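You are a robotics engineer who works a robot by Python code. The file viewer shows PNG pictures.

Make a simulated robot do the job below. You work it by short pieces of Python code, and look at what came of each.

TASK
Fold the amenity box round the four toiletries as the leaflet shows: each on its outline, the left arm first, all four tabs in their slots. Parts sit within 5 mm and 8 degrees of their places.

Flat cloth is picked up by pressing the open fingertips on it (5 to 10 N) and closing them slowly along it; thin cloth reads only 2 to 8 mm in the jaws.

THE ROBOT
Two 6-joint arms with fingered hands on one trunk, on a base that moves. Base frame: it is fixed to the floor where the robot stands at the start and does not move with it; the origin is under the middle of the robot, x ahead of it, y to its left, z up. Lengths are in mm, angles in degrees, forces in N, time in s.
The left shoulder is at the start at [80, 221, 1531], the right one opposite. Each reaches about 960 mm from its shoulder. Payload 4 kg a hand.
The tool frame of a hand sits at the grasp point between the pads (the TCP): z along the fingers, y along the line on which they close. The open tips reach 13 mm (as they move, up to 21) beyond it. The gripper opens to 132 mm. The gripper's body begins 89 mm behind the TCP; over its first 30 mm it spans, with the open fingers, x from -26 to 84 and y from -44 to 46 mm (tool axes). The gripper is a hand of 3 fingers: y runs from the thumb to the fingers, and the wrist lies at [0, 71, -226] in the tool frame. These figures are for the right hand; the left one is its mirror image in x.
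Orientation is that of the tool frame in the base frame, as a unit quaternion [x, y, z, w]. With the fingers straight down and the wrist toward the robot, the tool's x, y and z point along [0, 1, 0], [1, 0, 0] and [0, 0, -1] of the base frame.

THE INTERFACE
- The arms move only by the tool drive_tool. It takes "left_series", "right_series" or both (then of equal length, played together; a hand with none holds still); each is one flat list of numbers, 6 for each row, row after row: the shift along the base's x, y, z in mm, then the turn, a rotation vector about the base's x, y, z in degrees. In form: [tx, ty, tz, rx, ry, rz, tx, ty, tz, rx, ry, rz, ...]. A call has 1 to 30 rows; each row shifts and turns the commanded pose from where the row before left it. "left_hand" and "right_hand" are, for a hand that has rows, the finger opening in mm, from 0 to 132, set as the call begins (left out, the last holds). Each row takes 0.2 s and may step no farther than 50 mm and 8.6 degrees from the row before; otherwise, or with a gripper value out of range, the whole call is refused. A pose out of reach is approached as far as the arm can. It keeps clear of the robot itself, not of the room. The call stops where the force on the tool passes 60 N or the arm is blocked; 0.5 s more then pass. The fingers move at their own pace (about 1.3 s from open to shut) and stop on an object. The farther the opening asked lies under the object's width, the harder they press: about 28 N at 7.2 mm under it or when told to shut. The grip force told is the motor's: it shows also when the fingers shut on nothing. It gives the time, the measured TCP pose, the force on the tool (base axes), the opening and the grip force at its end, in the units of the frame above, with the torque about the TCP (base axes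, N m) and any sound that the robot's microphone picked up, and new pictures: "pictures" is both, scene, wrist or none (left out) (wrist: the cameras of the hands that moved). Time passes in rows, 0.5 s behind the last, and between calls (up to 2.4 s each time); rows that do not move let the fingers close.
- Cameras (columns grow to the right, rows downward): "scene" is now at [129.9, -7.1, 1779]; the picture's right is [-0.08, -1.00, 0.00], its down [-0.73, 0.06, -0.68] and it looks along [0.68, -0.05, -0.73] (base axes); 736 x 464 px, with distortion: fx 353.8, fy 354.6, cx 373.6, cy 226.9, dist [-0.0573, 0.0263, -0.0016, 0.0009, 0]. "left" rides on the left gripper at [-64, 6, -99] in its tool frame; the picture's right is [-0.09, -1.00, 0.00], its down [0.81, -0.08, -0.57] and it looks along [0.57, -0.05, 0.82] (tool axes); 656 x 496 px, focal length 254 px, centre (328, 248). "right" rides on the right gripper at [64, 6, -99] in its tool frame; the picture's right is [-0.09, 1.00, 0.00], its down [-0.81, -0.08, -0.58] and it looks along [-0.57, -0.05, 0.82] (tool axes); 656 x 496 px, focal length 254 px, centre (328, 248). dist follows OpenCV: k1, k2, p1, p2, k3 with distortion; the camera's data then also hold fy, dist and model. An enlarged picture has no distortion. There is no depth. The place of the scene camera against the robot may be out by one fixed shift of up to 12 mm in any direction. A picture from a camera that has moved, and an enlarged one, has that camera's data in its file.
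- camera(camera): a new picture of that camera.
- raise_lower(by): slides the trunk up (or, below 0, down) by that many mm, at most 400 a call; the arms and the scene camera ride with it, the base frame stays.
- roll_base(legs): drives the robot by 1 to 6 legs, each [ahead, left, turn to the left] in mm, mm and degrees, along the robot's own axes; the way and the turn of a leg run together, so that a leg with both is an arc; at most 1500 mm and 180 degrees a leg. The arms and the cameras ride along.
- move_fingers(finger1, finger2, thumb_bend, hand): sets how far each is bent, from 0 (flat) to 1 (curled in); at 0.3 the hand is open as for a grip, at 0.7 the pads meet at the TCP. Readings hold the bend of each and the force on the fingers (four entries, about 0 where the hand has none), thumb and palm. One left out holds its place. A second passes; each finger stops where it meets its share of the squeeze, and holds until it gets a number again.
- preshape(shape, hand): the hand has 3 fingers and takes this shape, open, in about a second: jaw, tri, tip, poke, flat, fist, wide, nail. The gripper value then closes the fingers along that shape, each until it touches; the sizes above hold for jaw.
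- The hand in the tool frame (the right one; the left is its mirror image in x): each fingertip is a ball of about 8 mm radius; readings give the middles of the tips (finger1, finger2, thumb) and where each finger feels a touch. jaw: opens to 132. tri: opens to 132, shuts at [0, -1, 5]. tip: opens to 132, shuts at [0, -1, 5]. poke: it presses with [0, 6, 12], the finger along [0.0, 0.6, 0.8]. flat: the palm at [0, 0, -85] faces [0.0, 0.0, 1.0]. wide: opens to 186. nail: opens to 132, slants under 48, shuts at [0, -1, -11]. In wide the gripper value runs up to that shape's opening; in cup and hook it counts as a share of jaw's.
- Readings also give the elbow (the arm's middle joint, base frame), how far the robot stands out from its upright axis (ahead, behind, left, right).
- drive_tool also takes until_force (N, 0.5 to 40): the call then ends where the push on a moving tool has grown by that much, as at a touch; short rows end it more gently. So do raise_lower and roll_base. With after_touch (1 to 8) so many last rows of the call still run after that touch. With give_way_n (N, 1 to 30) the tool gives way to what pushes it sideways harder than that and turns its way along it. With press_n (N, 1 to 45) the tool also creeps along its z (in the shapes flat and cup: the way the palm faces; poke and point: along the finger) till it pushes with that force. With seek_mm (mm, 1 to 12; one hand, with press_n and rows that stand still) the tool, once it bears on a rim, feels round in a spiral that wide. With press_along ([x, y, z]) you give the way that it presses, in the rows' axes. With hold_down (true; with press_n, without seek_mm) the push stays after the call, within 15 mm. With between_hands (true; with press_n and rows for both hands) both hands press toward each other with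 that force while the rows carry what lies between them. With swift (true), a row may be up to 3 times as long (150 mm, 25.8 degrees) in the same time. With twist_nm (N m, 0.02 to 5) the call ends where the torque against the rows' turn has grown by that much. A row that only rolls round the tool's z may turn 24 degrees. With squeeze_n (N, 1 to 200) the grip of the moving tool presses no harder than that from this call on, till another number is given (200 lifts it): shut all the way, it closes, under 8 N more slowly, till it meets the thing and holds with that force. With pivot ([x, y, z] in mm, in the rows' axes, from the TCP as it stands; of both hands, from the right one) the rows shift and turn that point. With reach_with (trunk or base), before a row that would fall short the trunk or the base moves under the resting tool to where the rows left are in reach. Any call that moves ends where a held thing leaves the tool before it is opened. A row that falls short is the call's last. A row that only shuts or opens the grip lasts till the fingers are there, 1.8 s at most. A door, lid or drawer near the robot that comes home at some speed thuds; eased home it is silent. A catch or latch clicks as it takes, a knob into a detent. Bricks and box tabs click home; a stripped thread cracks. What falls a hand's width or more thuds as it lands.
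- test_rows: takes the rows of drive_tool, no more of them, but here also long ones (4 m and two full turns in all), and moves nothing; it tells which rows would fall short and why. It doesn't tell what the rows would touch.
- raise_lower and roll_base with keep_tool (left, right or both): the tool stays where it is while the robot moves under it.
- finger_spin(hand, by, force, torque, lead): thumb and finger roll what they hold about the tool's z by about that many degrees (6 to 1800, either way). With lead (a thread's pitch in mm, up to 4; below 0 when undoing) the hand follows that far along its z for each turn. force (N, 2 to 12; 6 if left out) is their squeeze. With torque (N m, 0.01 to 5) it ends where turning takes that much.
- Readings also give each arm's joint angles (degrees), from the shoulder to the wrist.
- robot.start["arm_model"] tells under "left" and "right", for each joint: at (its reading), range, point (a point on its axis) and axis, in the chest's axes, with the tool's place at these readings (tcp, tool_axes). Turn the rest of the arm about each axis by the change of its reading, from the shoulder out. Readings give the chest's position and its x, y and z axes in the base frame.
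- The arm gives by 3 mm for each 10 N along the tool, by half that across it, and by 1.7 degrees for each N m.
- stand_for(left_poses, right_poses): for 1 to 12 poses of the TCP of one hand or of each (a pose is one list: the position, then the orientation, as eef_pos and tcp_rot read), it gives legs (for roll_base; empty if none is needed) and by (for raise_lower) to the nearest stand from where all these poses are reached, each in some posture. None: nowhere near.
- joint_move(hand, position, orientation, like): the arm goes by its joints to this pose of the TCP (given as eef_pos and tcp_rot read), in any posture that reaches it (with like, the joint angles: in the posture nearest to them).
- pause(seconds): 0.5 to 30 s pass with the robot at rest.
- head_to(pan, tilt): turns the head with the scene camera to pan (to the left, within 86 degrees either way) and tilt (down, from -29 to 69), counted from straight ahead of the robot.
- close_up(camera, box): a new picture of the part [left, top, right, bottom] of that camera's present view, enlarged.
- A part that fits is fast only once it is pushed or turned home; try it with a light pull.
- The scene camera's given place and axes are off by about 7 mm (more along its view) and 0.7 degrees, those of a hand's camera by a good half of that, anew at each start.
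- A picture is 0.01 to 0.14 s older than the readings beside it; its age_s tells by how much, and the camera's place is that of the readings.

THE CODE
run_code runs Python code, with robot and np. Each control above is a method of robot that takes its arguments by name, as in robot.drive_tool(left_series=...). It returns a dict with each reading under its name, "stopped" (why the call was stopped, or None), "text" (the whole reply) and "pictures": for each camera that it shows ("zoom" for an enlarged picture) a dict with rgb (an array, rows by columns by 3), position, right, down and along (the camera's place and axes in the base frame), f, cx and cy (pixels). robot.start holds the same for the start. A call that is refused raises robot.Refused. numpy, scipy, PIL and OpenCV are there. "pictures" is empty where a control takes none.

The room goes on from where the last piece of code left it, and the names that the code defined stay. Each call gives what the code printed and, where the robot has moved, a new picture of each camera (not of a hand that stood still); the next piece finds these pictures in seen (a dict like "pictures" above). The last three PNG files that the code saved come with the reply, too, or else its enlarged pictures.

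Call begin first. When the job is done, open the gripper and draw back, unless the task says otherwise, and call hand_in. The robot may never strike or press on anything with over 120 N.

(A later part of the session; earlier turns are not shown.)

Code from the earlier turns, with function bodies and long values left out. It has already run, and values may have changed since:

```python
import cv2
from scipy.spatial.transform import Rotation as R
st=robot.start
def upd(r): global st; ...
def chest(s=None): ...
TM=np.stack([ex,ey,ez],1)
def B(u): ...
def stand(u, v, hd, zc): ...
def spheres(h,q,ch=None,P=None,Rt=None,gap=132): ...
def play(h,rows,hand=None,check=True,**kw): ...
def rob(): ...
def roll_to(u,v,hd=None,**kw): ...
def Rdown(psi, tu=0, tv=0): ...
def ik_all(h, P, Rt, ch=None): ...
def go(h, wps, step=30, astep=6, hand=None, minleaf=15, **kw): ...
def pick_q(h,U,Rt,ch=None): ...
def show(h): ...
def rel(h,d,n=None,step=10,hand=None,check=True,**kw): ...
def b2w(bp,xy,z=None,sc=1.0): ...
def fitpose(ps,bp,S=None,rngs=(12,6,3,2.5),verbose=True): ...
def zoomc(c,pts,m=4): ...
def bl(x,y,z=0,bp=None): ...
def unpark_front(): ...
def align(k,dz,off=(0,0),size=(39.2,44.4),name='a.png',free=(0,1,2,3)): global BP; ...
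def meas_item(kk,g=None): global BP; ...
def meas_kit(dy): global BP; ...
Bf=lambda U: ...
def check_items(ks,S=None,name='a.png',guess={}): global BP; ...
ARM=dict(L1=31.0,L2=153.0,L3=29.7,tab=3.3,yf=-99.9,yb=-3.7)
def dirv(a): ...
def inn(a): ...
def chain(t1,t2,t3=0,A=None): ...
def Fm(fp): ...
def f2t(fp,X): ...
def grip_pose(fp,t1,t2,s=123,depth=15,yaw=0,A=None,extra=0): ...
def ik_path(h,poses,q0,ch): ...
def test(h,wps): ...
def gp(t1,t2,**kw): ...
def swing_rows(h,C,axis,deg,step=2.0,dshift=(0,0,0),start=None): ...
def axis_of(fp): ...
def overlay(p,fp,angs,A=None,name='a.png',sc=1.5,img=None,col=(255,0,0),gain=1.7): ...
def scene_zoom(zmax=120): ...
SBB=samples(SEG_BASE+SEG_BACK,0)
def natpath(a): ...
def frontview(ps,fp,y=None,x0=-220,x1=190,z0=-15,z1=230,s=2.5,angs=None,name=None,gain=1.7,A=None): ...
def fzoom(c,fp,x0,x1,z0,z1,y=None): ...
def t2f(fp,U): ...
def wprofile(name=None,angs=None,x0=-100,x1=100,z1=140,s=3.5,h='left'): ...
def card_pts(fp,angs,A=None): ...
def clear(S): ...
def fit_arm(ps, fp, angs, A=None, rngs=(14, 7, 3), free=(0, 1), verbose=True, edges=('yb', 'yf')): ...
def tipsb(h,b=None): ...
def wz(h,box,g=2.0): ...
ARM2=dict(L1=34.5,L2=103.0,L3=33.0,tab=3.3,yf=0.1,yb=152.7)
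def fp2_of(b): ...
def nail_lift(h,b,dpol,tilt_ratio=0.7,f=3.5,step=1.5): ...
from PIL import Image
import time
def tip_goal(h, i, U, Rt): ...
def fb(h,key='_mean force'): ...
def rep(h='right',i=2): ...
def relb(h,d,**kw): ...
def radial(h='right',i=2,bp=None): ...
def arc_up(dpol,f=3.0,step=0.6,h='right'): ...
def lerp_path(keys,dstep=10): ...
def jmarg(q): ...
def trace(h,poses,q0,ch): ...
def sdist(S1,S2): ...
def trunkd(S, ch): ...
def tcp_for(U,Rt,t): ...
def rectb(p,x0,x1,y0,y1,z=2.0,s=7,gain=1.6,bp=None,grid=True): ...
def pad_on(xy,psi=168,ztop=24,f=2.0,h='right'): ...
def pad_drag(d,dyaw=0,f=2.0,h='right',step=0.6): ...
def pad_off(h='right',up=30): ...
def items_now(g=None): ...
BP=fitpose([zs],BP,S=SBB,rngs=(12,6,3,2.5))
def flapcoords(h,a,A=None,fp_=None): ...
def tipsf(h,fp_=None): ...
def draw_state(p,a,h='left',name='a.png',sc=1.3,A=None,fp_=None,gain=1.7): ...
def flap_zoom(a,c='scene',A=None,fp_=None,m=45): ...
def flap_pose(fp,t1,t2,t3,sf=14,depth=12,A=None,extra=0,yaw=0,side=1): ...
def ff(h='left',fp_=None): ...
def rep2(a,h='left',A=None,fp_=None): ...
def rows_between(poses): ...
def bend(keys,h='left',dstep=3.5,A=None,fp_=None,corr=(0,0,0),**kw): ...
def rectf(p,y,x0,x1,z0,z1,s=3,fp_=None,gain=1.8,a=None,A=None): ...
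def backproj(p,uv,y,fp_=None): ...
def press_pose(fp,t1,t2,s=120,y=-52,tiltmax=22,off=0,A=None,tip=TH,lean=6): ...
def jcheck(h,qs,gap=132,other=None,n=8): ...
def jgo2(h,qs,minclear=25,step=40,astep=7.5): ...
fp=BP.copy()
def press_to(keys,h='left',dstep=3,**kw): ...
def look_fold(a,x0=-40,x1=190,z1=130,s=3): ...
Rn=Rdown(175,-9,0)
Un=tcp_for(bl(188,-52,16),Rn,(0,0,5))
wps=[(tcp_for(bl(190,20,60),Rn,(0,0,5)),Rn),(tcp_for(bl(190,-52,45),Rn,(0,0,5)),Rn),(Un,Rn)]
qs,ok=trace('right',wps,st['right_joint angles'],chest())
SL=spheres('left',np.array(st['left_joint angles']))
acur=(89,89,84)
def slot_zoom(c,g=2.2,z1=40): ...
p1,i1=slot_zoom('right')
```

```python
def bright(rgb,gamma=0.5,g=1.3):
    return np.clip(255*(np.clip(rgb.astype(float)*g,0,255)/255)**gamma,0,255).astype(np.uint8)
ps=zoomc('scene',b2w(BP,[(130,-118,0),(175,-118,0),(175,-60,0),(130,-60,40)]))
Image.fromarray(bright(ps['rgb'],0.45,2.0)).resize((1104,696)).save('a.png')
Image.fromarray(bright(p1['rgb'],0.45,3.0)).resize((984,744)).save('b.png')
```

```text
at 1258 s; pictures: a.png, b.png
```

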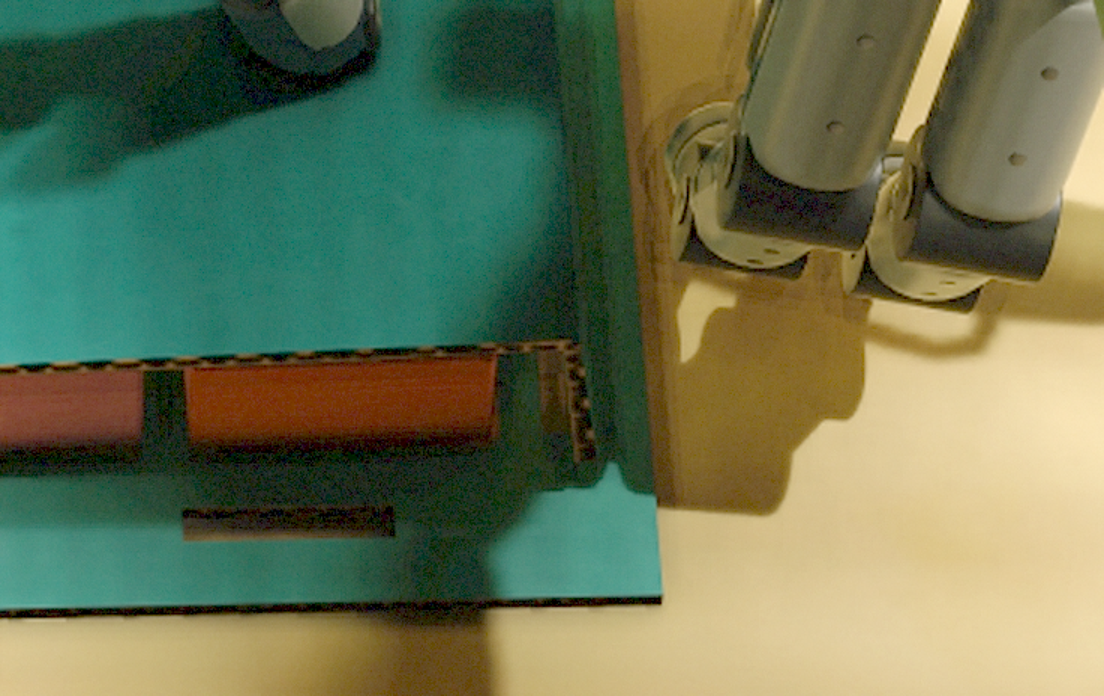

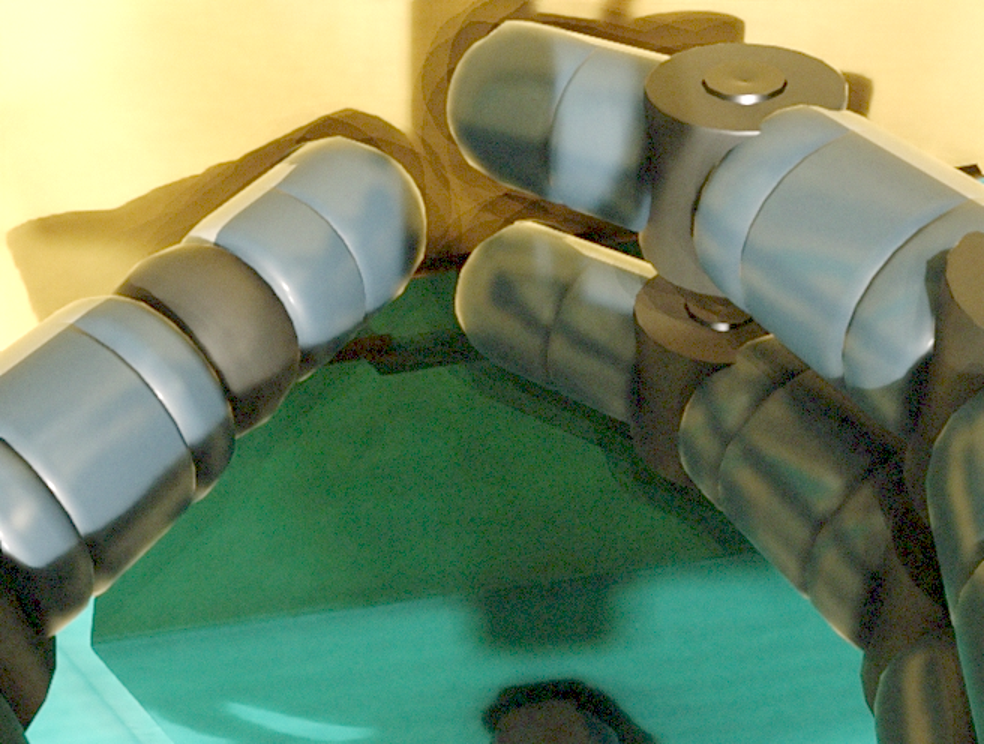

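```python
def corner_view(y=-99.9,s=14):
    ps=zoomc('scene',b2w(BP,[(130,-118,0),(175,-118,0),(175,-60,0),(130,-60,40)]))
    q=dict(ps); q['rgb']=bright(ps['rgb'],0.45,2.0)
    im=rectf(q,y,138,172,-8,46,s=s,gain=1.0)
    for x in (151.6,156): cv2.line(im,(int((x-138)*s),int((46-3)*s)),(int((x-138)*s),int((46+2)*s)),(255,0,0),1)
    return im
ims=[corner_view()]
relb('right',(-8,0,-1),step=2,check=False); upd(robot.pause(seconds=0.6)); rep('right',1); ims.append(corner_view())
relb('right',(-2,0,0),step=1,check=False); upd(robot.pause(seconds=0.6)); rep('right',1); ims.append(corner_view())
Image.fromarray(np.hstack(ims)).save('a.png')
```

```text
tip [166.9, -59.8, 15.8] F [-0.03, -0.05, 0.14] ff [0.0, 0.0, 0.0, 0.1, 0.0, 0.1] touch None tiptool [-11.5, 9.1, 5.2]
tip [166.4, -58.7, 16.7] F [0.08, 0.4, 0.0] ff [0.0, 0.0, 0.0, 0.0, 0.0, 0.1] touch None tiptool [-11.5, 9.1, 5.2]
at 1261 s; pictures: scene, right, a.png
```

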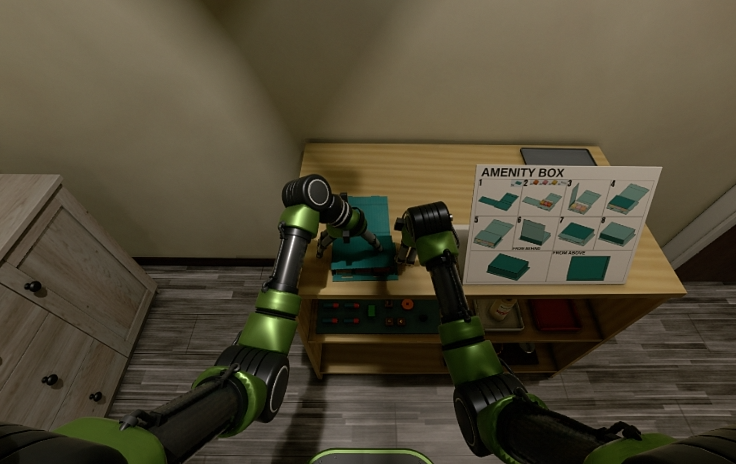

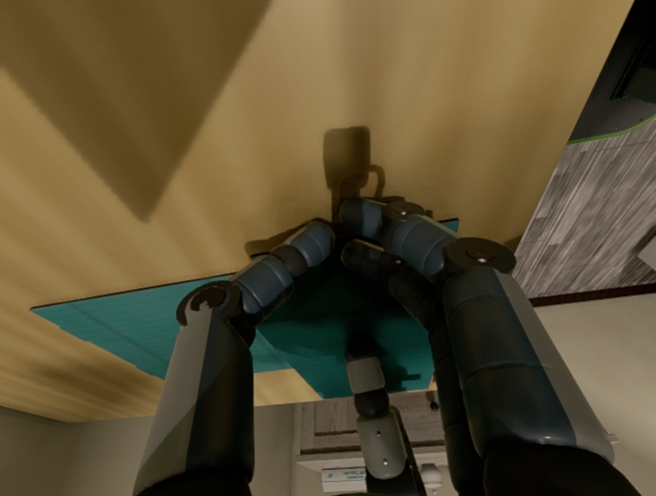

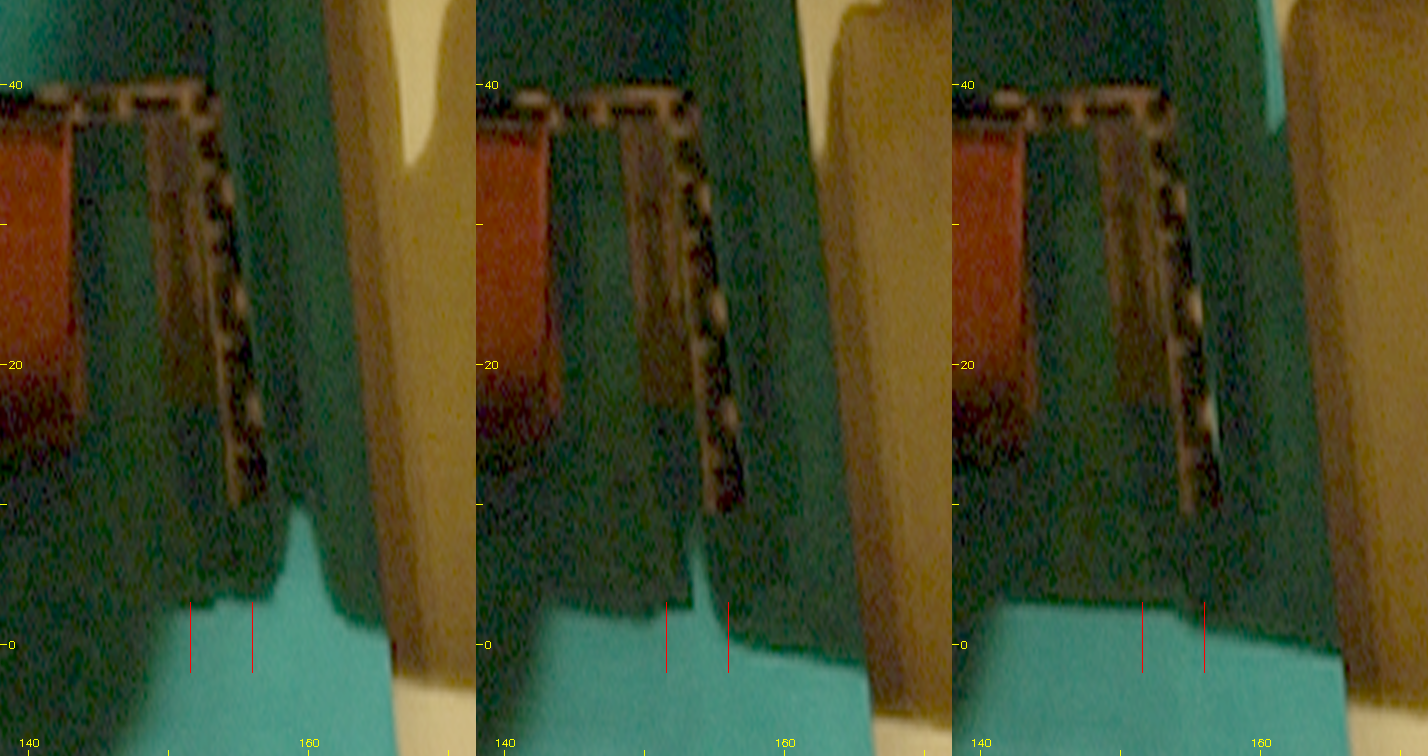

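```python
ims=[]
for k in range(3):
    relb('right',(-1.3,0,0),step=0.7,check=False); upd(robot.pause(seconds=0.6)); rep('right',1); ims.append(corner_view())
    if st['right_finger forces'][1]>0.6: break
Image.fromarray(np.hstack(ims)).save('a.png')
```

```text
tip [165.2, -59.5, 17.2] F [-0.07, 0.26, -0.06] ff [0.0, 0.1, 0.0, 0.1, 0.0, 0.1] touch None tiptool [-11.5, 9.1, 5.2]
tip [162.9, -59.3, 16.6] F [0.42, 0.03, 0.04] ff [0.1, 0.4, 0.0, 0.1, 0.1, 0.0] touch [None, [-18.6, 9.8, 8.1], None] tiptool [-12.2, 9.1, 6.2]
tip [160.6, -60.8, 17.4] F [0.71, 0.39, 0.01] ff [0.1, 0.5, 0.0, 0.1, 0.0, 0.0] touch [None, [-18.9, 10.3, 7.1], None] tiptool [-11.8, 10.4, 4.8]
at 1265 s; pictures: scene, right, a.png
```

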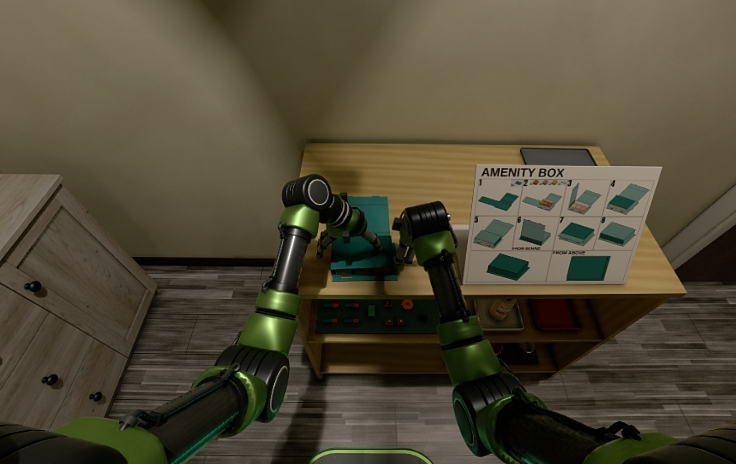

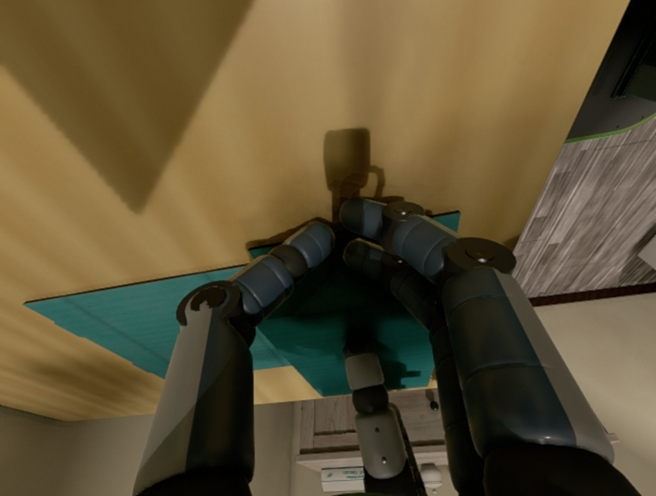

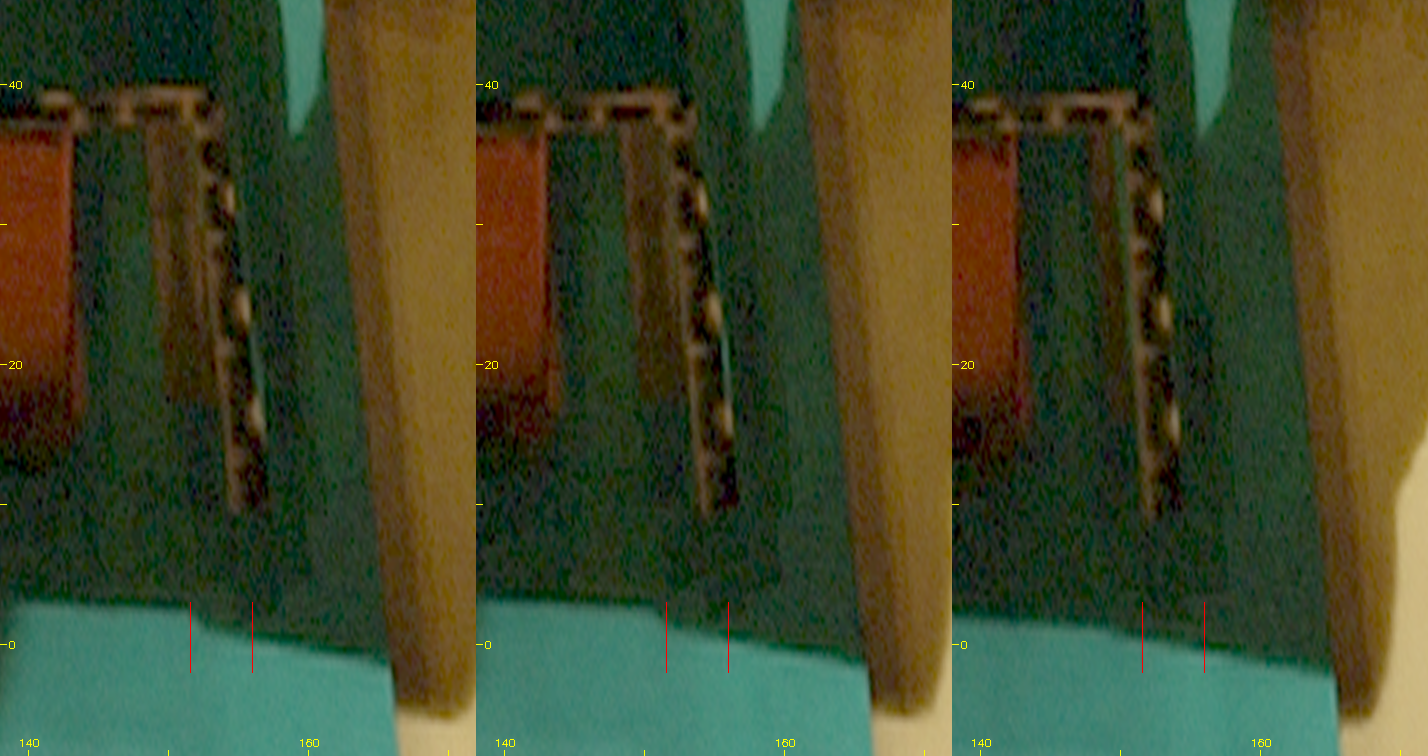

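```python
def sounds():
    t=st['text']; import re
    return [l for l in re.split(r'[\n;]',t) if any(w in l.lower() for w in ('sound','click','heard','thud','microphone'))]
ims=[]
rel('left',(0,0,-10),step=0.6,until_force=3.0,check=False); print(sounds(), {k:v for k,v in st.items() if 'sound' in k or 'hear' in k})
upd(robot.pause(seconds=0.6)); print(sounds()); rep('left',2); rep('right',1); ims.append(corner_view())
Image.fromarray(np.hstack(ims)).save('a.png')
print(st['text'][:1500])
```

```text
STOP stopped in row 16 (left hand): the force on the tool changed by as much as was asked; the commanded pose now lies on the row's line, as far along as the tool got
['heard: click, click'] {'heard': 'click, click'}
[]
tip [118.7, -53.4, 41.4] F [-0.23, 0.1, 1.78] ff [0.0, 0.1, 0.0, 0.1, 2.5, 0.0] touch [None, None, [1.1, -75.7, 12.0]] tiptool [0.6, -75.5, 4.9]
tip [160.5, -60.9, 17.5] F [0.45, 0.23, 0.02] ff [0.0, 0.3, 0.0, 0.1, 0.1, 0.0] touch None tiptool [-11.8, 10.4, 4.8]
clock: 1269.7
left_eef_pos: [563.9, 155.4, 864.9]
left_tcp_rot: [-0.336, 0.94, 0.007, 0.052]
left_force: [-0.6, 0.1, 2.1]
left_mean force: [-0.07, 0.24, 1.78]
left_ft_torque: [-0.16, -0.12, -0.03]
left_finger_gap: 132.2
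left_grasp_force: 0.1
left_shape: jaw
left_bend: [0.3, 0.3, 0.22]
left_finger forces: [0.0, 0.1, 0.0, 0.1, 2.5, 0.0]
left_fingertips: [[-12.1, 74.7, 5.1], [11.6, 73.9, 4.9], [0.6, -75.5, 4.9]]
left_touch: [-, -, [1.1, -75.7, 12.0]]
left_joint angles: [-10.3, 21.2, 0.0, 86.6, 38.7, -91.1, 106.9]
left_elbow: [197.8, 43.5, 1021.0]
right_eef_pos: [648.0, 55.0, 840.4]
right_tcp_rot: [0.874, -0.48, -0.073, -0.033]
right_force: [0.6, -0.2, -0.5]
right_mean force: [0.46, -0.2, 0.02]
right_ft_torque: [0.01, -0.02, 0.02]
right_finger_gap: 2.8
right_grasp_force: 0.1
right_shape: jaw
right_bend: [0.69, 0.69, 0.69]
right_finger forces: [0.0, 0.3, 0.0, 0.1, 0.1, 0.0]
right_fingertips: [[12.2, 10.8, 5.5], [-11.8, 10.4, 4.8], [-0.9, -9.9, 4.2]]
right_joint angles: [-14.1, 15.4, 0.0, 91.1, -5.7, -66.6, -157.3]
right_elbow: [395.8, -272.9, 1005.3]
trunk travel left (down, up): [-609.0, 231.0]
robot x, y, heading: [116.1, -260.2, 37.4]
stands out: [685.0, 290.0, 304.0, 308.0]
chest position: [118.1, -255.7, 1356.0]
chest axes: [[0.7952, 0.6063, -0.0025], [-0.6063, 0.7953, -0.0001], [0.002, 0.0016, 1.0]]
head pan, tilt: [0.1, 52.0]
at 1270 s; pictures: scene, left, a.png
```

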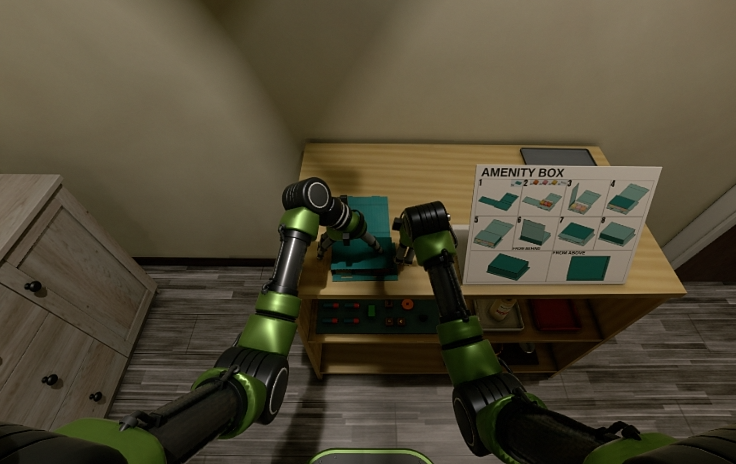

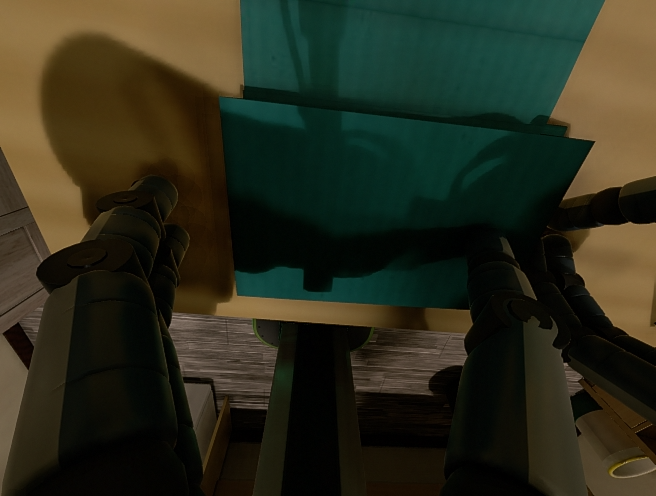

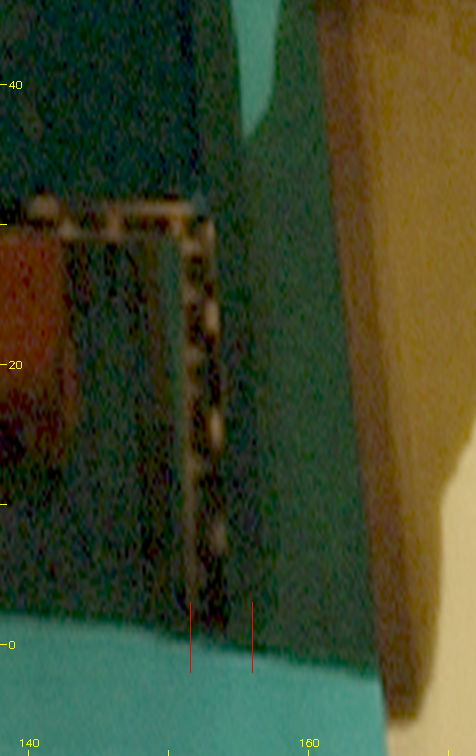

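```python
HEARD=[]
_upd0=upd if '_upd0' not in globals() else _upd0
def upd(r):
    out=_upd0(r)
    if isinstance(r,dict) and r.get('heard'): HEARD.append((r.get('clock'),r['heard'])); print('HEARD',r['heard'])
    return out
play('left',[np.zeros(6)]*8,press_n=6,press_along=[0,0,-1],check=False); upd(robot.pause(seconds=0.5)); rep('left',2)
relb('right',(14,0,4),step=3,check=False)
rel('left',(0,0,8),step=1.0,check=False); upd(robot.pause(seconds=0.8)); rep('left',2)
ims=[corner_view()]
rel('left',(0,0,25),step=5); upd(robot.pause(seconds=1.5)); rep('left',2)
ims.append(corner_view())
Image.fromarray(np.hstack(ims)).save('c.png')
acur=(90,90,90); look_fold(acur,z1=70,s=3)
```

```text
tip [118.7, -50.9, 40.3] F [-0.44, -0.52, 6.64] ff [0.0, 0.0, 0.0, 0.0, 6.3, 0.1] touch [None, None, [1.2, -74.7, 11.2]] tiptool [-0.1, -74.9, 4.4]
tip [120.2, -51.2, 45.5] F [-0.17, -0.03, 0.09] ff [0.0, 0.0, 0.1, 0.0, 0.0, 0.0] touch None tiptool [-0.3, -75.5, 4.6]
tip [119.3, -50.5, 68.4] F [-0.21, 0.0, -0.2] ff [0.0, 0.0, 0.1, 0.0, 0.0, 0.0] touch None tiptool [-0.3, -75.5, 4.6]
at 1279 s; pictures: scene, right, left, c.png, a.png, b.png
```

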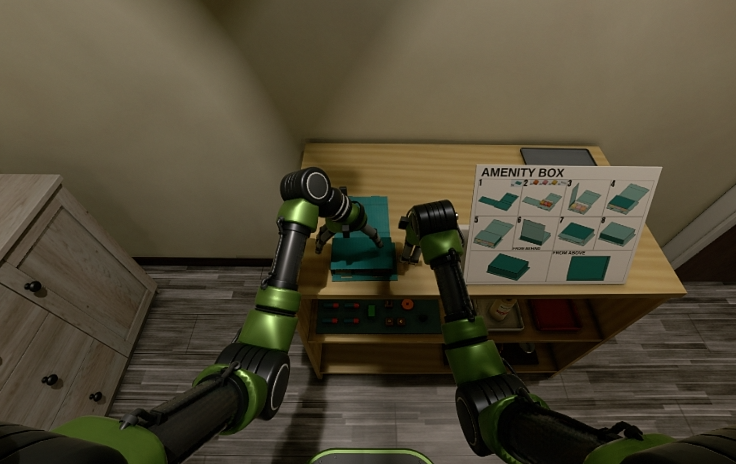

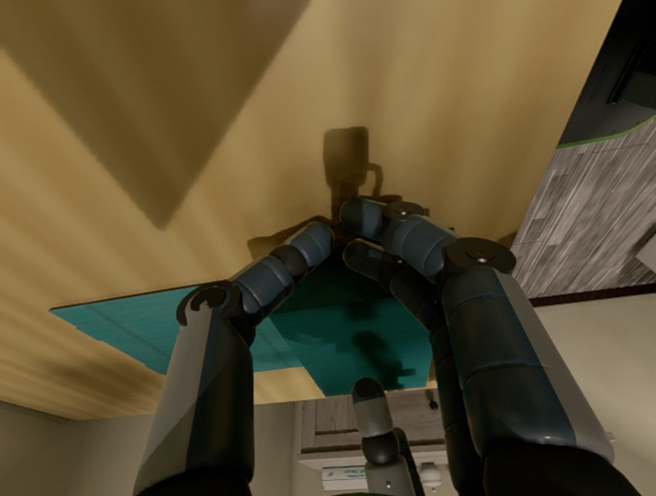

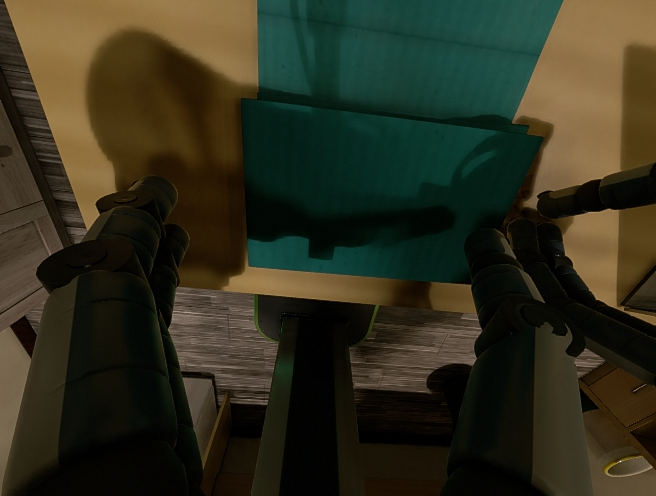

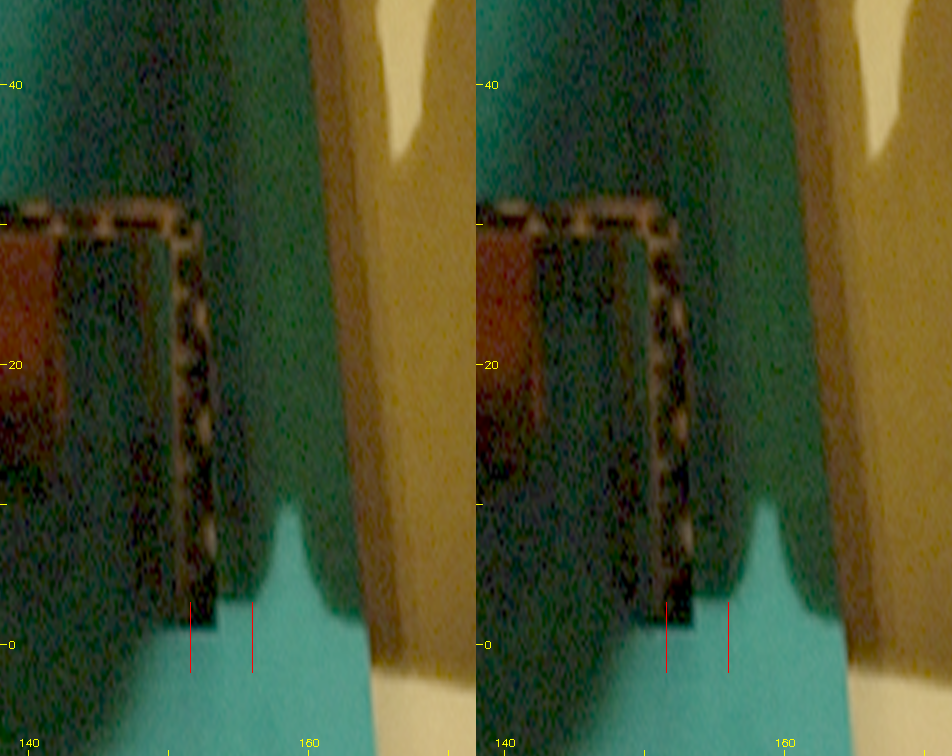

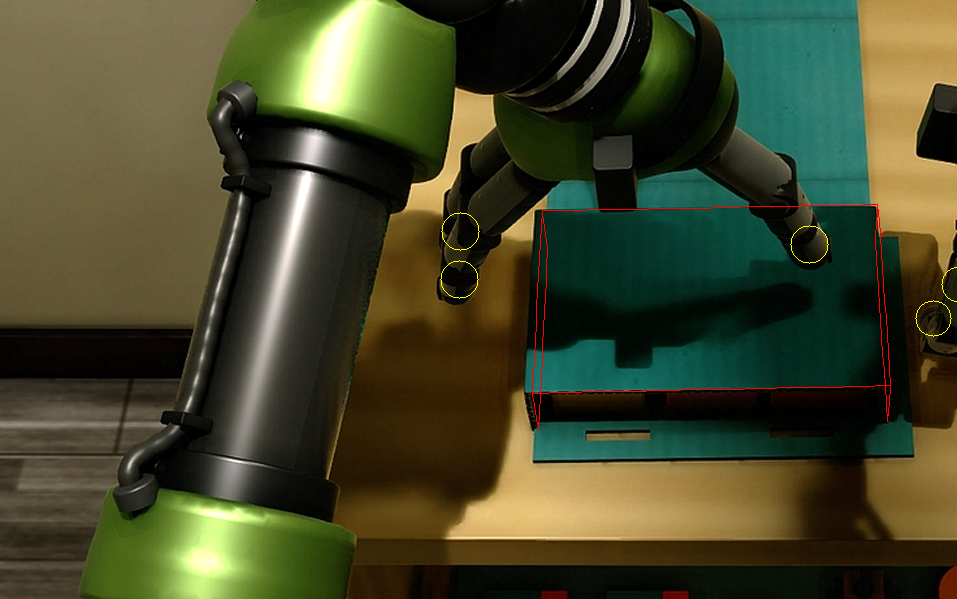

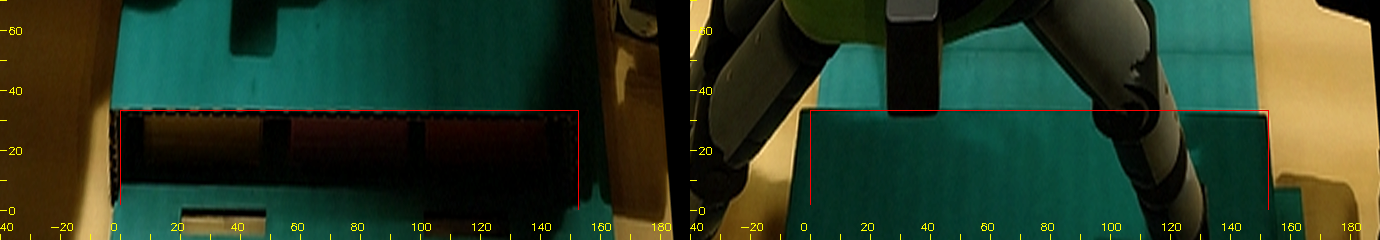

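```python
HZ=1.0
zs=scene_zoom(zmax=60); BP=fitpose([zs],BP,S=SBB,rngs=(6,3,2.5)); fp=BP.copy(); fp2=fp2_of(BP); print(fp2)
def flap_pose(fp,t1,t2,t3,sf=14,depth=12,A=None,extra=0,yaw=0):
    A=A or ARM
    c=chain(t1,t2,t3,A); a=t1+t2+t3
    P=c[2]+sf*dirv(a)+np.array([0,A['yf']+depth,0])
    y=-inn(a+extra); dd=dirv(a+extra)
    z=np.cos(np.radians(yaw))*np.array([0,1.0,0])-np.sin(np.radians(yaw))*dd
    Rf=np.stack([np.cross(y,z),y,z],1)
    return f2t(fp,P-5*z), TM@Fm(fp)@Rf
print(chain(0,0,0,ARM2))
CARD=card_pts(fp,(90,90,90))
KD=[(42,10,0),(58,28,20),(56,36,60),(55,36,122)]
posesD=[flap_pose(fp2,*k,sf=16,depth=11.5,yaw=25,A=ARM2) for k in lerp_path(KD,14)]
def Raz(az,tilt,roll=0):
    # tool z tilted from straight down toward azimuth az (from +v toward +u); fingers on the upper side, then rolled about z
    a=np.radians(az); t=np.radians(tilt); hdir=np.array([np.sin(a),np.cos(a),0])
    z=hdir*np.sin(t)-np.array([0,0,1.])*np.cos(t); y=hdir*np.cos(t)+np.array([0,0,1.])*np.sin(t)
    return TM@np.stack([np.cross(y,z),y,z],1)@R.from_euler('z',roll,degrees=True).as_matrix()
RHold=Raz(-10,48); UHold=tcp_for(bl(115,-82,33+10),RHold,(0,-12,4))
def base_ok(u,v,hd):
    # footprint (front 340, sides 305, back 290) against the table and the cabinet
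    a=np.radians(hd); f=np.array([-np.sin(a),np.cos(a)]); l=np.array([-np.cos(a),-np.sin(a)])
    pts=np.array([np.array([u,v])+x*f+y*l for x in np.linspace(-290,340,15) for y in np.linspace(-305,305,15)])
    d=np.hypot(np.maximum(-5-pts[:,0],0),np.maximum(-12-pts[:,1],0)).min()
    return round(d), round(pts[:,0].min())
t0=time.time()
for stnd in [(200,-407,0,1356),(100,-407,0,1356),(0,-407,0,1356),(100,-480,-15,1356),(0,-450,-15,1356),(-60,-450,-30,1356),(40,-500,-30,1356),(-100,-420,-45,1356)]:
    ch=stand(*stnd); qr=pick_q('right',UHold,RHold,ch)
    print(stnd,base_ok(*stnd[:3]),'R',None if qr is None else (np.round(qr),round(jmarg(qr)),round(trunkd(spheres('right',qr,ch,gap=8),ch))))
    if qr is None: continue
    SR=spheres('right',qr,ch,gap=8)
    for q0 in ik_all('left',B(posesD[0][0]),posesD[0][1],ch):
        qs,ok=trace('left',posesD,q0,ch)
        if len(qs)<2: continue
        Ss=[spheres('left',q,ch,gap=5) for q in qs]
        print('    L',ok,len(qs),np.round(qs[0]),np.round(qs[-1]),'marg',round(min(jmarg(q) for q in qs)),'step',round(np.abs(np.diff(qs,axis=0)).max()),np.round(min(sdist(S,SR) for S in Ss)),'tr',round(min(trunkd(S,ch) for S in Ss)),'table',min(clear(S)['table'] for S in Ss))
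print(time.time()-t0)
```

```text
blank [121.02, 140.21, 1.77] n 82 med 0.05
[121.02 140.21 -88.23]
(array([0., 0., 1.]), array([-34.5,   0. ,   1. ]), array([-137.5,    0. ,    1. ]), array([-170.5,    0. ,    1. ]), array([-173.8,    0. ,    1. ]))
(200, -407, 0, 1356) (55, -105) R (array([ -30.,   -7.,    0.,  120.,   -3., -105.,   19.]), 10, 230)
(100, -407, 0, 1356) (55, -205) R (array([ -12.,  -13.,    0.,  125.,   -0., -105.,    2.]), 10, 232)
(0, -407, 0, 1356) (55, -305) R (array([   8.,  -14.,    0.,  126.,    3., -105.,  -17.]), 10, 215)
(100, -480, -15, 1356) (85, -270) R (array([ -25.,    7.,    0.,  104.,    0., -103.,    0.]), 12, 239)
(0, -450, -15, 1356) (83, -370) R (array([ -11.,    2.,    0.,  111.,    2., -105.,  -13.]), 10, 245)
(-60, -450, -30, 1356) (67, -469) R (array([ -18.,   12.,    0.,   98.,    3., -102.,  -21.]), 13, 260)
(40, -500, -30, 1356) (64, -369) R (array([ -31.,   18.,    0.,   89.,    1., -100.,   -8.]), 15, 250)
(-100, -420, -45, 1356) (16, -521) R (array([ -27.,   18.,    0.,   89.,    4., -100.,  -27.]), 15, 259)
19.03535032272339
at 1279 s; pictures: 1650_zoom.png
```

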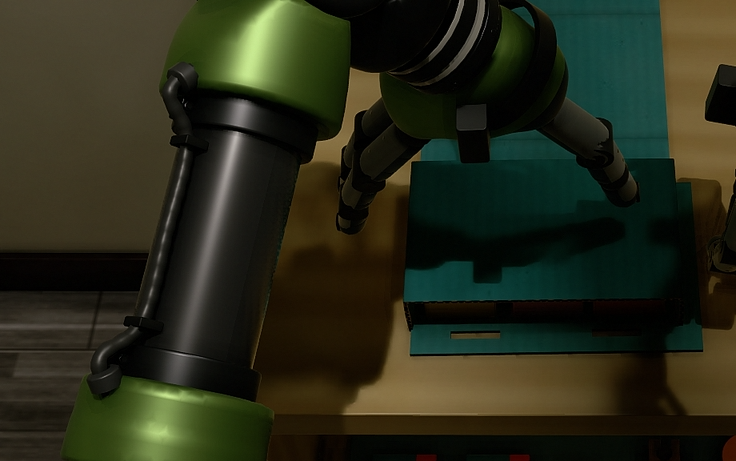

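```python
KD=[(55,48,122),(58,52,60),(62,58,0),(50,45,0)]
ksD=lerp_path(KD,10)
for yaw in (25,):
  posesD=[flap_pose(fp2,*k,sf=16,depth=11.5,yaw=yaw,A=ARM2) for k in ksD]
  for stnd in [(200,-407,0,1356),(100,-407,0,1356),(0,-407,0,1356),(0,-407,0,1280),(0,-407,0,1450),(-80,-407,0,1356),(0,-450,-15,1356),(-60,-450,-30,1356),(-60,-520,-15,1356)]:
    ch=stand(*stnd); qr=pick_q('right',UHold,RHold,ch); SR=spheres('right',qr,ch,gap=8)
    print(stnd,base_ok(*stnd[:3]))
    for q0 in ik_all('left',B(posesD[0][0]),posesD[0][1],ch):
        qs,ok=trace('left',posesD,q0,ch)
        if len(qs)<2: continue
        Ss=[spheres('left',q,ch,gap=5) for q in qs]
        i120=min(len(qs)-1,[i for i,k in enumerate(ksD) if abs(k[2])<1e-6][0])
        print('    L last a=%.0f'%ksD[len(qs)-1].sum(),np.round(qs[0]),np.round(qs[i120]),'marg',round(min(jmarg(q) for q in qs[:i120+1])),np.round(min(sdist(S,SR) for S in Ss)),'tr',round(min(trunkd(S,ch) for S in Ss)),'table',min(clear(S)['table'] for S in Ss))
```

```text
(200, -407, 0, 1356) (55, -105)
    L last a=149 [   9.   -7.    0.   93.   76.  -52. -126.] [   8.    1.    0.  109.   47. -112.  -40.] marg 3 [70.  4.  4.] tr 225 table 20
    L last a=149 [   9.   -7.    0.   93. -104.   52.   54.] [   8.    1.    0.  109. -133.  112.  140.] marg 3 [70.  4.  4.] tr 225 table 20
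(100, -407, 0, 1356) (55, -205)
    L last a=134 [  -9.   -7.    0.   93.   73.  -36. -119.] [  -7.    5.    0.  105.   51. -111.  -18.] marg 4 [70.  4.  4.] tr 231 table 20
    L last a=134 [  -9.   -7.    0.   93. -107.   36.   61.] [  -7.    5.    0.  105. -129.  111.  162.] marg 4 [70.  4.  4.] tr 231 table 20
(0, -407, 0, 1356) (55, -305)
    L last a=103 [ -25.   -2.    0.   88.   63.  -21. -107.] [ -19.   13.    0.   96.   56. -108.   -0.] marg 7 [70.  4.  4.] tr 232 table 20
    L last a=134 [ -25.   -2.    0.   88. -117.   21.   73.] [ -20.    9.    0.  101. -132.  101.  169.] marg 3 [70.  4.  4.] tr 232 table 20
Traceback (most recent call last):
  File "code169", line 7, in <module>
    ch=stand(*stnd); qr=pick_q('right',UHold,RHold,ch); SR=spheres('right',qr,ch,gap=8)
                                                           ~~~~~~~^^^^^^^^^^^^^^^^^^^^^
  File "code13", line 7, in spheres
    p,r_,pts=fk(h,q,ch);P=p if P is None else P;Rt=r_ if Rt is None else Rt
             ~~^^^^^^^^
  File "code5", line 21, in fk
    c,C=ch or chest();P,Rt,pts=fk_chest(h,q,True)
                               ~~~~~~~~^^^^^^^^^^
  File "code5", line 11, in fk_chest
    Rm=R.from_rotvec(a/n*np.radians(q[i]-m['at'][i])).as_matrix()
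                                    ~^^^
TypeError: 'NoneType' object is not subscriptable
at 1279 s; pictures: none, as the robot has not moved
```

```python
def evalD(stnd,posesD,ksD):
    ch=stand(*stnd); qr=pick_q('right',UHold,RHold,ch)
    SR=spheres('right',qr,ch,gap=8) if qr is not None else None
    print(stnd,base_ok(*stnd[:3]),'R',None if qr is None else (round(jmarg(qr)),round(trunkd(SR,ch))))
    for q0 in ik_all('left',B(posesD[0][0]),posesD[0][1],ch):
        qs,ok=trace('left',posesD,q0,ch)
        if len(qs)<2: continue
        Ss=[spheres('left',q,ch,gap=5) for q in qs]
        i120=min(len(qs)-1,[i for i,k in enumerate(ksD) if abs(k[2])<1e-6][0])
        print('    L last a=%.0f'%ksD[len(qs)-1].sum(),np.round(qs[0]),np.round(qs[i120]),'marg',round(min(jmarg(q) for q in qs[:i120+1])),'min|j6|',round(min(abs(q[5]) for q in qs)),'step',round(np.abs(np.diff(qs,axis=0)).max()),'tr',round(min(trunkd(S,ch) for S in Ss)))
for stnd in [(0,-407,0,1450),(-80,-407,0,1356),(0,-450,-15,1356),(-60,-450,-30,1356),(-60,-520,-15,1356),(-100,-480,-15,1356),(-100,-450,-15,1420),(-140,-450,-20,1356)]:
    evalD(stnd,posesD,ksD)
```

```text
(0, -407, 0, 1450) (55, -305) R (26, 212)
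    L last a=95 [ -25.    3.    0.   66.  111.  -20. -157.] [-19.  12.   0.  82.  53. -99. -13.] marg 15 min|j6| 19 step 32 tr 232
    L last a=112 [-25.   3.   0.  66. -69.  20.  23.] [ -19.   12.    0.   82. -127.   99.  167.] marg 5 min|j6| 19 step 32 tr 232
(-80, -407, 0, 1356) (55, -385) R (9, 215)
    L last a=95 [-35.   4.   0.  81.  45. -12. -87.] [ -28.   18.    0.   89.   54. -100.    3.] marg 15 min|j6| 12 step 22 tr 224
    L last a=141 [ -35.    4.    0.   81. -135.   12.   93.] [ -30.   12.    0.   96. -138.   89.  170.] marg 2 min|j6| 12 step 22 tr 224
(0, -450, -15, 1356) (83, -370) R (10, 245)
    L last a=112 [  -6.   -6.    0.   92.   66.  -24. -110.] [  -1.   10.    0.  100.   57. -111.   -1.] marg 4 min|j6| 24 step 20 tr 231
    L last a=134 [  -6.   -6.    0.   92. -114.   24.   70.] [  -2.    6.    0.  105. -131.  104.  168.] marg 4 min|j6| 24 step 20 tr 231
(-60, -450, -30, 1356) (67, -469) R (13, 260)
    L last a=112 [   2.  -11.    0.   97.   59.  -18. -103.] [  10.    4.    0.  107.   57. -108.    3.] marg 7 min|j6| 18 step 21 tr 222
    L last a=134 [   3.  -11.    0.   97. -121.   18.   77.] [   8.    0.    0.  111. -132.  101.  172.] marg 0 min|j6| 18 step 21 tr 222
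(-60, -520, -15, 1356) (165, -430) R (13, 290)
    L last a=95 [ -10.    8.    0.   76.   67.  -20. -111.] [  -5.   23.    0.   81.   55. -105.   -4.] marg 10 min|j6| 20 step 23 tr 256
    L last a=127 [ -10.    8.    0.   76. -113.   20.   69.] [  -6.   21.    0.   85. -129.  102.  172.] marg 0 min|j6| 20 step 23 tr 256
(-100, -480, -15, 1356) (137, -470) R (11, 282)
    L last a=95 [-18.   6.   0.  79.  53. -13. -96.] [ -11.   20.    0.   86.   54. -101.    1.] marg 14 min|j6| 13 step 23 tr 242
    L last a=141 [ -18.    6.    0.   79. -127.   14.   84.] [ -13.   14.    0.   94. -138.   90.  168.] marg 4 min|j6| 14 step 23 tr 242
(-100, -450, -15, 1420) (110, -470) R (21, 260)
    L last a=127 [-20.   5.   0.  69. -72.   9.  29.] [ -13.   12.    0.   86. -131.   91.  171.] marg 1 min|j6| 9 step 58 tr 236
    L last a=95 [ -20.    5.    0.   69.  108.   -9. -151.] [-13.  14.   0.  83.  53. -95.  -5.] marg 20 min|j6| 9 step 58 tr 236
(-140, -450, -20, 1356) (120, -526) R (11, 285)
    L last a=95 [-20.   2.   0.  83.  24.  -9. -65.] [-11.  15.   0.  92.  54. -98.   6.] marg 17 min|j6| 9 step 14 tr 236
    L last a=217 [ -20.    2.    0.   83. -156.   10.  115.] [ -20.    1.    0.   87. -164.   18.  128.] marg 0 min|j6| 10 step 13 tr 237
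at 1279 s; pictures: none, as the robot has not moved
```

```python
THG=np.array([0,-59,4.])   # thumb at opening 100
def hook_pt(t1,t2,s=92,x=14,off=0):
    c=chain(t1,t2,0,ARM2); t=t1+t2
    return f2t(fp2,c[1]+s*dirv(t)-(10+off)*inn(t)+np.array([0,x,0]))
KC=[(0,12),(20,15),(55,30),(75,55),(86,74)]
RA0=Rdown(181.8,0,0); RA1=Rdown(181.8,0,12)
for stnd in [(200,-400,0,1386),(160,-400,0,1386),(160,-400,0,1440),(120,-400,0,1400),(120,-420,-10,1400)]:
    ch=stand(*stnd); print(stnd,base_ok(*stnd[:3]))
    for xr in (92,116):
        q=[pick_q('right',tcp_for(bl(xr,170,10+dz),Rt,(0,-33,-11)),Rt,ch) for Rt,dz in ((RA0,0),(RA1,29))]
        print('  RA',xr,[None if k is None else (round(jmarg(k)),round(k[6])) for k in q])
    if q[1] is None: continue
    SRA=spheres('right',q[1],ch); qh=pick_q('right',UHold,RHold,ch); SRH=spheres('right',qh,ch,gap=8); print('  hold',np.round(qh),round(jmarg(qh)))
    for az in (60,75):
        Rl=Raz(az,70)
        ps=[(tcp_for(bl(-30,158,11),Rl,THG),Rl),(tcp_for(bl(14,158,11),Rl,THG),Rl)]+[(tcp_for(hook_pt(*k),Rl,THG),Rl) for k in lerp_path(KC,15)]
        for q0 in ik_all('left',B(ps[0][0]),Rl,ch):
            qs,ok=trace('left',ps,q0,ch)
            if len(qs)<3: continue
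            Ss=[spheres('left',q,ch,gap=100) for q in qs]
            print('    L az',az,ok,len(qs),np.round(qs[1]),np.round(qs[-1]),'marg',round(min(jmarg(q) for q in qs)),'A',np.round(sdist(Ss[1],SRA)),'H',np.round(min(sdist(S,SRH) for S in Ss)),'tr',round(min(trunkd(S,ch) for S in Ss)))
```

```text
(200, -400, 0, 1386) (48, -105)
  RA 92 [(17, -155), (22, -150)]
  RA 116 [(14, -158), (18, -154)]
  hold [ -31.   -9.    0.  117.   -3. -100.   20.] 15
    L az 60 True 14 [ -0.  25.   0.  66.  26. -76. -62.] [ -2. -12.   0. 122.  25. -93. -52.] marg 14 A [36.  5.  3.] H [47.  4.  4.] tr 226
    L az 60 True 14 [  -0.   25.    0.   66. -154.   76.  118.] [  -2.  -11.    0.  122. -155.   93.  128.] marg 9 A [36.  5.  3.] H [47.  4.  4.] tr 226
    L az 75 True 14 [  1.  33.   0.  52.  30. -80. -80.] [   1.   -5.    0.  116.   30. -101.  -67.] marg 8 A [35.  5.  3.] H [66.  5.  4.] tr 235
    L az 75 True 14 [   1.   33.    0.   52. -150.   80.  100.] [   1.   -5.    0.  116. -150.  101.  113.] marg 8 A [35.  5.  3.] H [66.  5.  4.] tr 235
(160, -400, 0, 1386) (48, -145)
  RA 92 [(12, -160), (16, -156)]
  RA 116 [(9, -163), (12, -160)]
  hold [ -24.  -12.    0.  120.   -2. -100.   14.] 15
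    L az 60 True 14 [ -5.  25.   0.  66.  25. -74. -59.] [-10. -11.   0. 121.  23. -90. -46.] marg 17 A [36.  5.  3.] H [47.  4.  4.] tr 231
    L az 60 True 14 [  -5.   25.    0.   66. -155.   74.  121.] [ -10.  -11.    0.  121. -157.   90.  134.] marg 7 A [36.  5.  3.] H [47.  4.  4.] tr 231
    L az 75 True 14 [ -3.  33.   0.  52.  29. -78. -77.] [ -6.  -5.   0. 116.  28. -98. -62.] marg 11 A [35.  5.  3.] H [66.  5.  4.] tr 235
    L az 75 True 14 [  -3.   33.    0.   52. -151.   78.  103.] [  -6.   -5.    0.  116. -152.   98.  118.] marg 11 A [35.  5.  3.] H [66.  5.  4.] tr 235
(160, -400, 0, 1440) (48, -145)
  RA 92 [(15, -157), (21, -151)]
  RA 116 [(12, -160), (17, -155)]
  hold [-24. -13.   0. 111.  -2. -91.  14.] 24
    L az 60 True 14 [ -5.  27.   0.  53.  27. -65. -63.] [-10. -12.   0. 114.  23. -82. -49.] marg 25 A [36.  5.  3.] H [47.  4.  4.] tr 231
    L az 60 True 14 [  -5.   27.    0.   53. -153.   65.  117.] [ -10.  -12.    0.  114. -157.   82.  131.] marg 7 A [36.  5.  3.] H [47.  4.  4.] tr 231
    L az 75 True 14 [ -3.  38.   0.  34.  31. -66. -84.] [ -6.  -6.   0. 108.  28. -90. -66.] marg 18 A [35.  5.  3.] H [66.  5.  4.] tr 233
    L az 75 True 14 [  -3.   38.    0.   34. -149.   66.   96.] [  -6.   -6.    0.  108. -152.   90.  114.] marg 12 A [35.  5.  3.] H [66.  5.  4.] tr 233
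(120, -400, 0, 1400) (48, -185)
  RA 92 [(7, -165), (11, -161)]
  RA 116 [(4, -168), (7, -165)]
  hold [-17. -15.   0. 119.  -1. -97.   6.] 18
    L az 60 True 14 [ -9.  26.   0.  61.  25. -70. -56.] [-17. -10.   0. 118.  20. -86. -40.] marg 21 A [36.  5.  3.] H [47.  4.  4.] tr 233
    L az 60 True 14 [  -9.   26.    0.   61. -155.   70.  124.] [ -17.  -10.    0.  118. -160.   86.  140.] marg 4 A [36.  5.  3.] H [47.  4.  4.] tr 233
    L az 75 True 14 [ -7.  35.   0.  47.  29. -73. -75.] [-12.  -4.   0. 113.  26. -93. -57.] marg 15 A [35.  5.  3.] H [66.  5.  4.] tr 235
    L az 75 True 14 [  -7.   35.    0.   47. -151.   73.  105.] [ -12.   -4.    0.  113. -154.   93.  123.] marg 10 A [35.  5.  3.] H [66.  5.  4.] tr 235
(120, -420, -10, 1400) (43, -231)
  RA 92 [(9, -163), (13, -159)]
  RA 116 [(6, -166), (9, -163)]
  hold [-25.  -6.   0. 111.  -1. -98.   5.] 17
    L az 60 True 14 [  3.  23.   0.  67.  25. -72. -56.] [ -5. -13.   0. 121.  21. -86. -42.] marg 20 A [36.  5.  3.] H [47.  4.  4.] tr 227
    L az 60 True 14 [   3.   23.    0.   67. -155.   72.  124.] [  -5.  -13.    0.  121. -159.   86.  138.] marg 5 A [36.  5.  3.] H [47.  4.  4.] tr 227
    L az 75 True 14 [  5.  30.   0.  55.  29. -76. -75.] [ -0.  -8.   0. 116.  27. -94. -59.] marg 14 A [35.  5.  3.] H [66.  5.  4.] tr 230
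    L az 75 True 14 [   5.   30.    0.   55. -151.   76.  105.] [  -0.   -8.    0.  116. -153.   94.  121.] marg 11 A [35.  5.  3.] H [66.  5.  4.] tr 230
at 1279 s; pictures: none, as the robot has not moved
```

```python
rel('right',(0,0,70),step=15)
go('right',[(np.array([285,140,965.]),Rdown(178))],step=25)
rel('left',(-20,0,60),step=20)
play('left',[np.zeros(6)]*7,hand=8,check=False)
RL=Raz(10,48)
qh=pick_q('left',np.array([130,-40,960.]),RL); print(qh)
jgo2('left',[qh]); show('left'); show('right')
upd(robot.raise_lower(by=1420-st['chest position'][2]))
roll_to(180,-400,0); print(rob(),st['chest position']); show('left'); show('right')
upd(robot.pause(seconds=0.6))
zs=scene_zoom(zmax=60); Image.fromarray(bright(zs['rgb'],0.7,1.5)).save('a.png')
```

```text
None
Traceback (most recent call last):
  File "code172", line 8, in <module>
    jgo2('left',[qh]); show('left'); show('right')
    ~~~~^^^^^^^^^^^^^
  File "code158", line 7, in jgo2
    S=spheres(h,q0+(np.array(q1)-q0)*t,gap=gap); c=clear(S); c['arm']=sdist(S,SO)[0]
                    ~~~~~~~~~~~~^~~
TypeError: unsupported operand type(s) for -: 'NoneType' and 'float'
at 1287 s; pictures: scene, right, left
```

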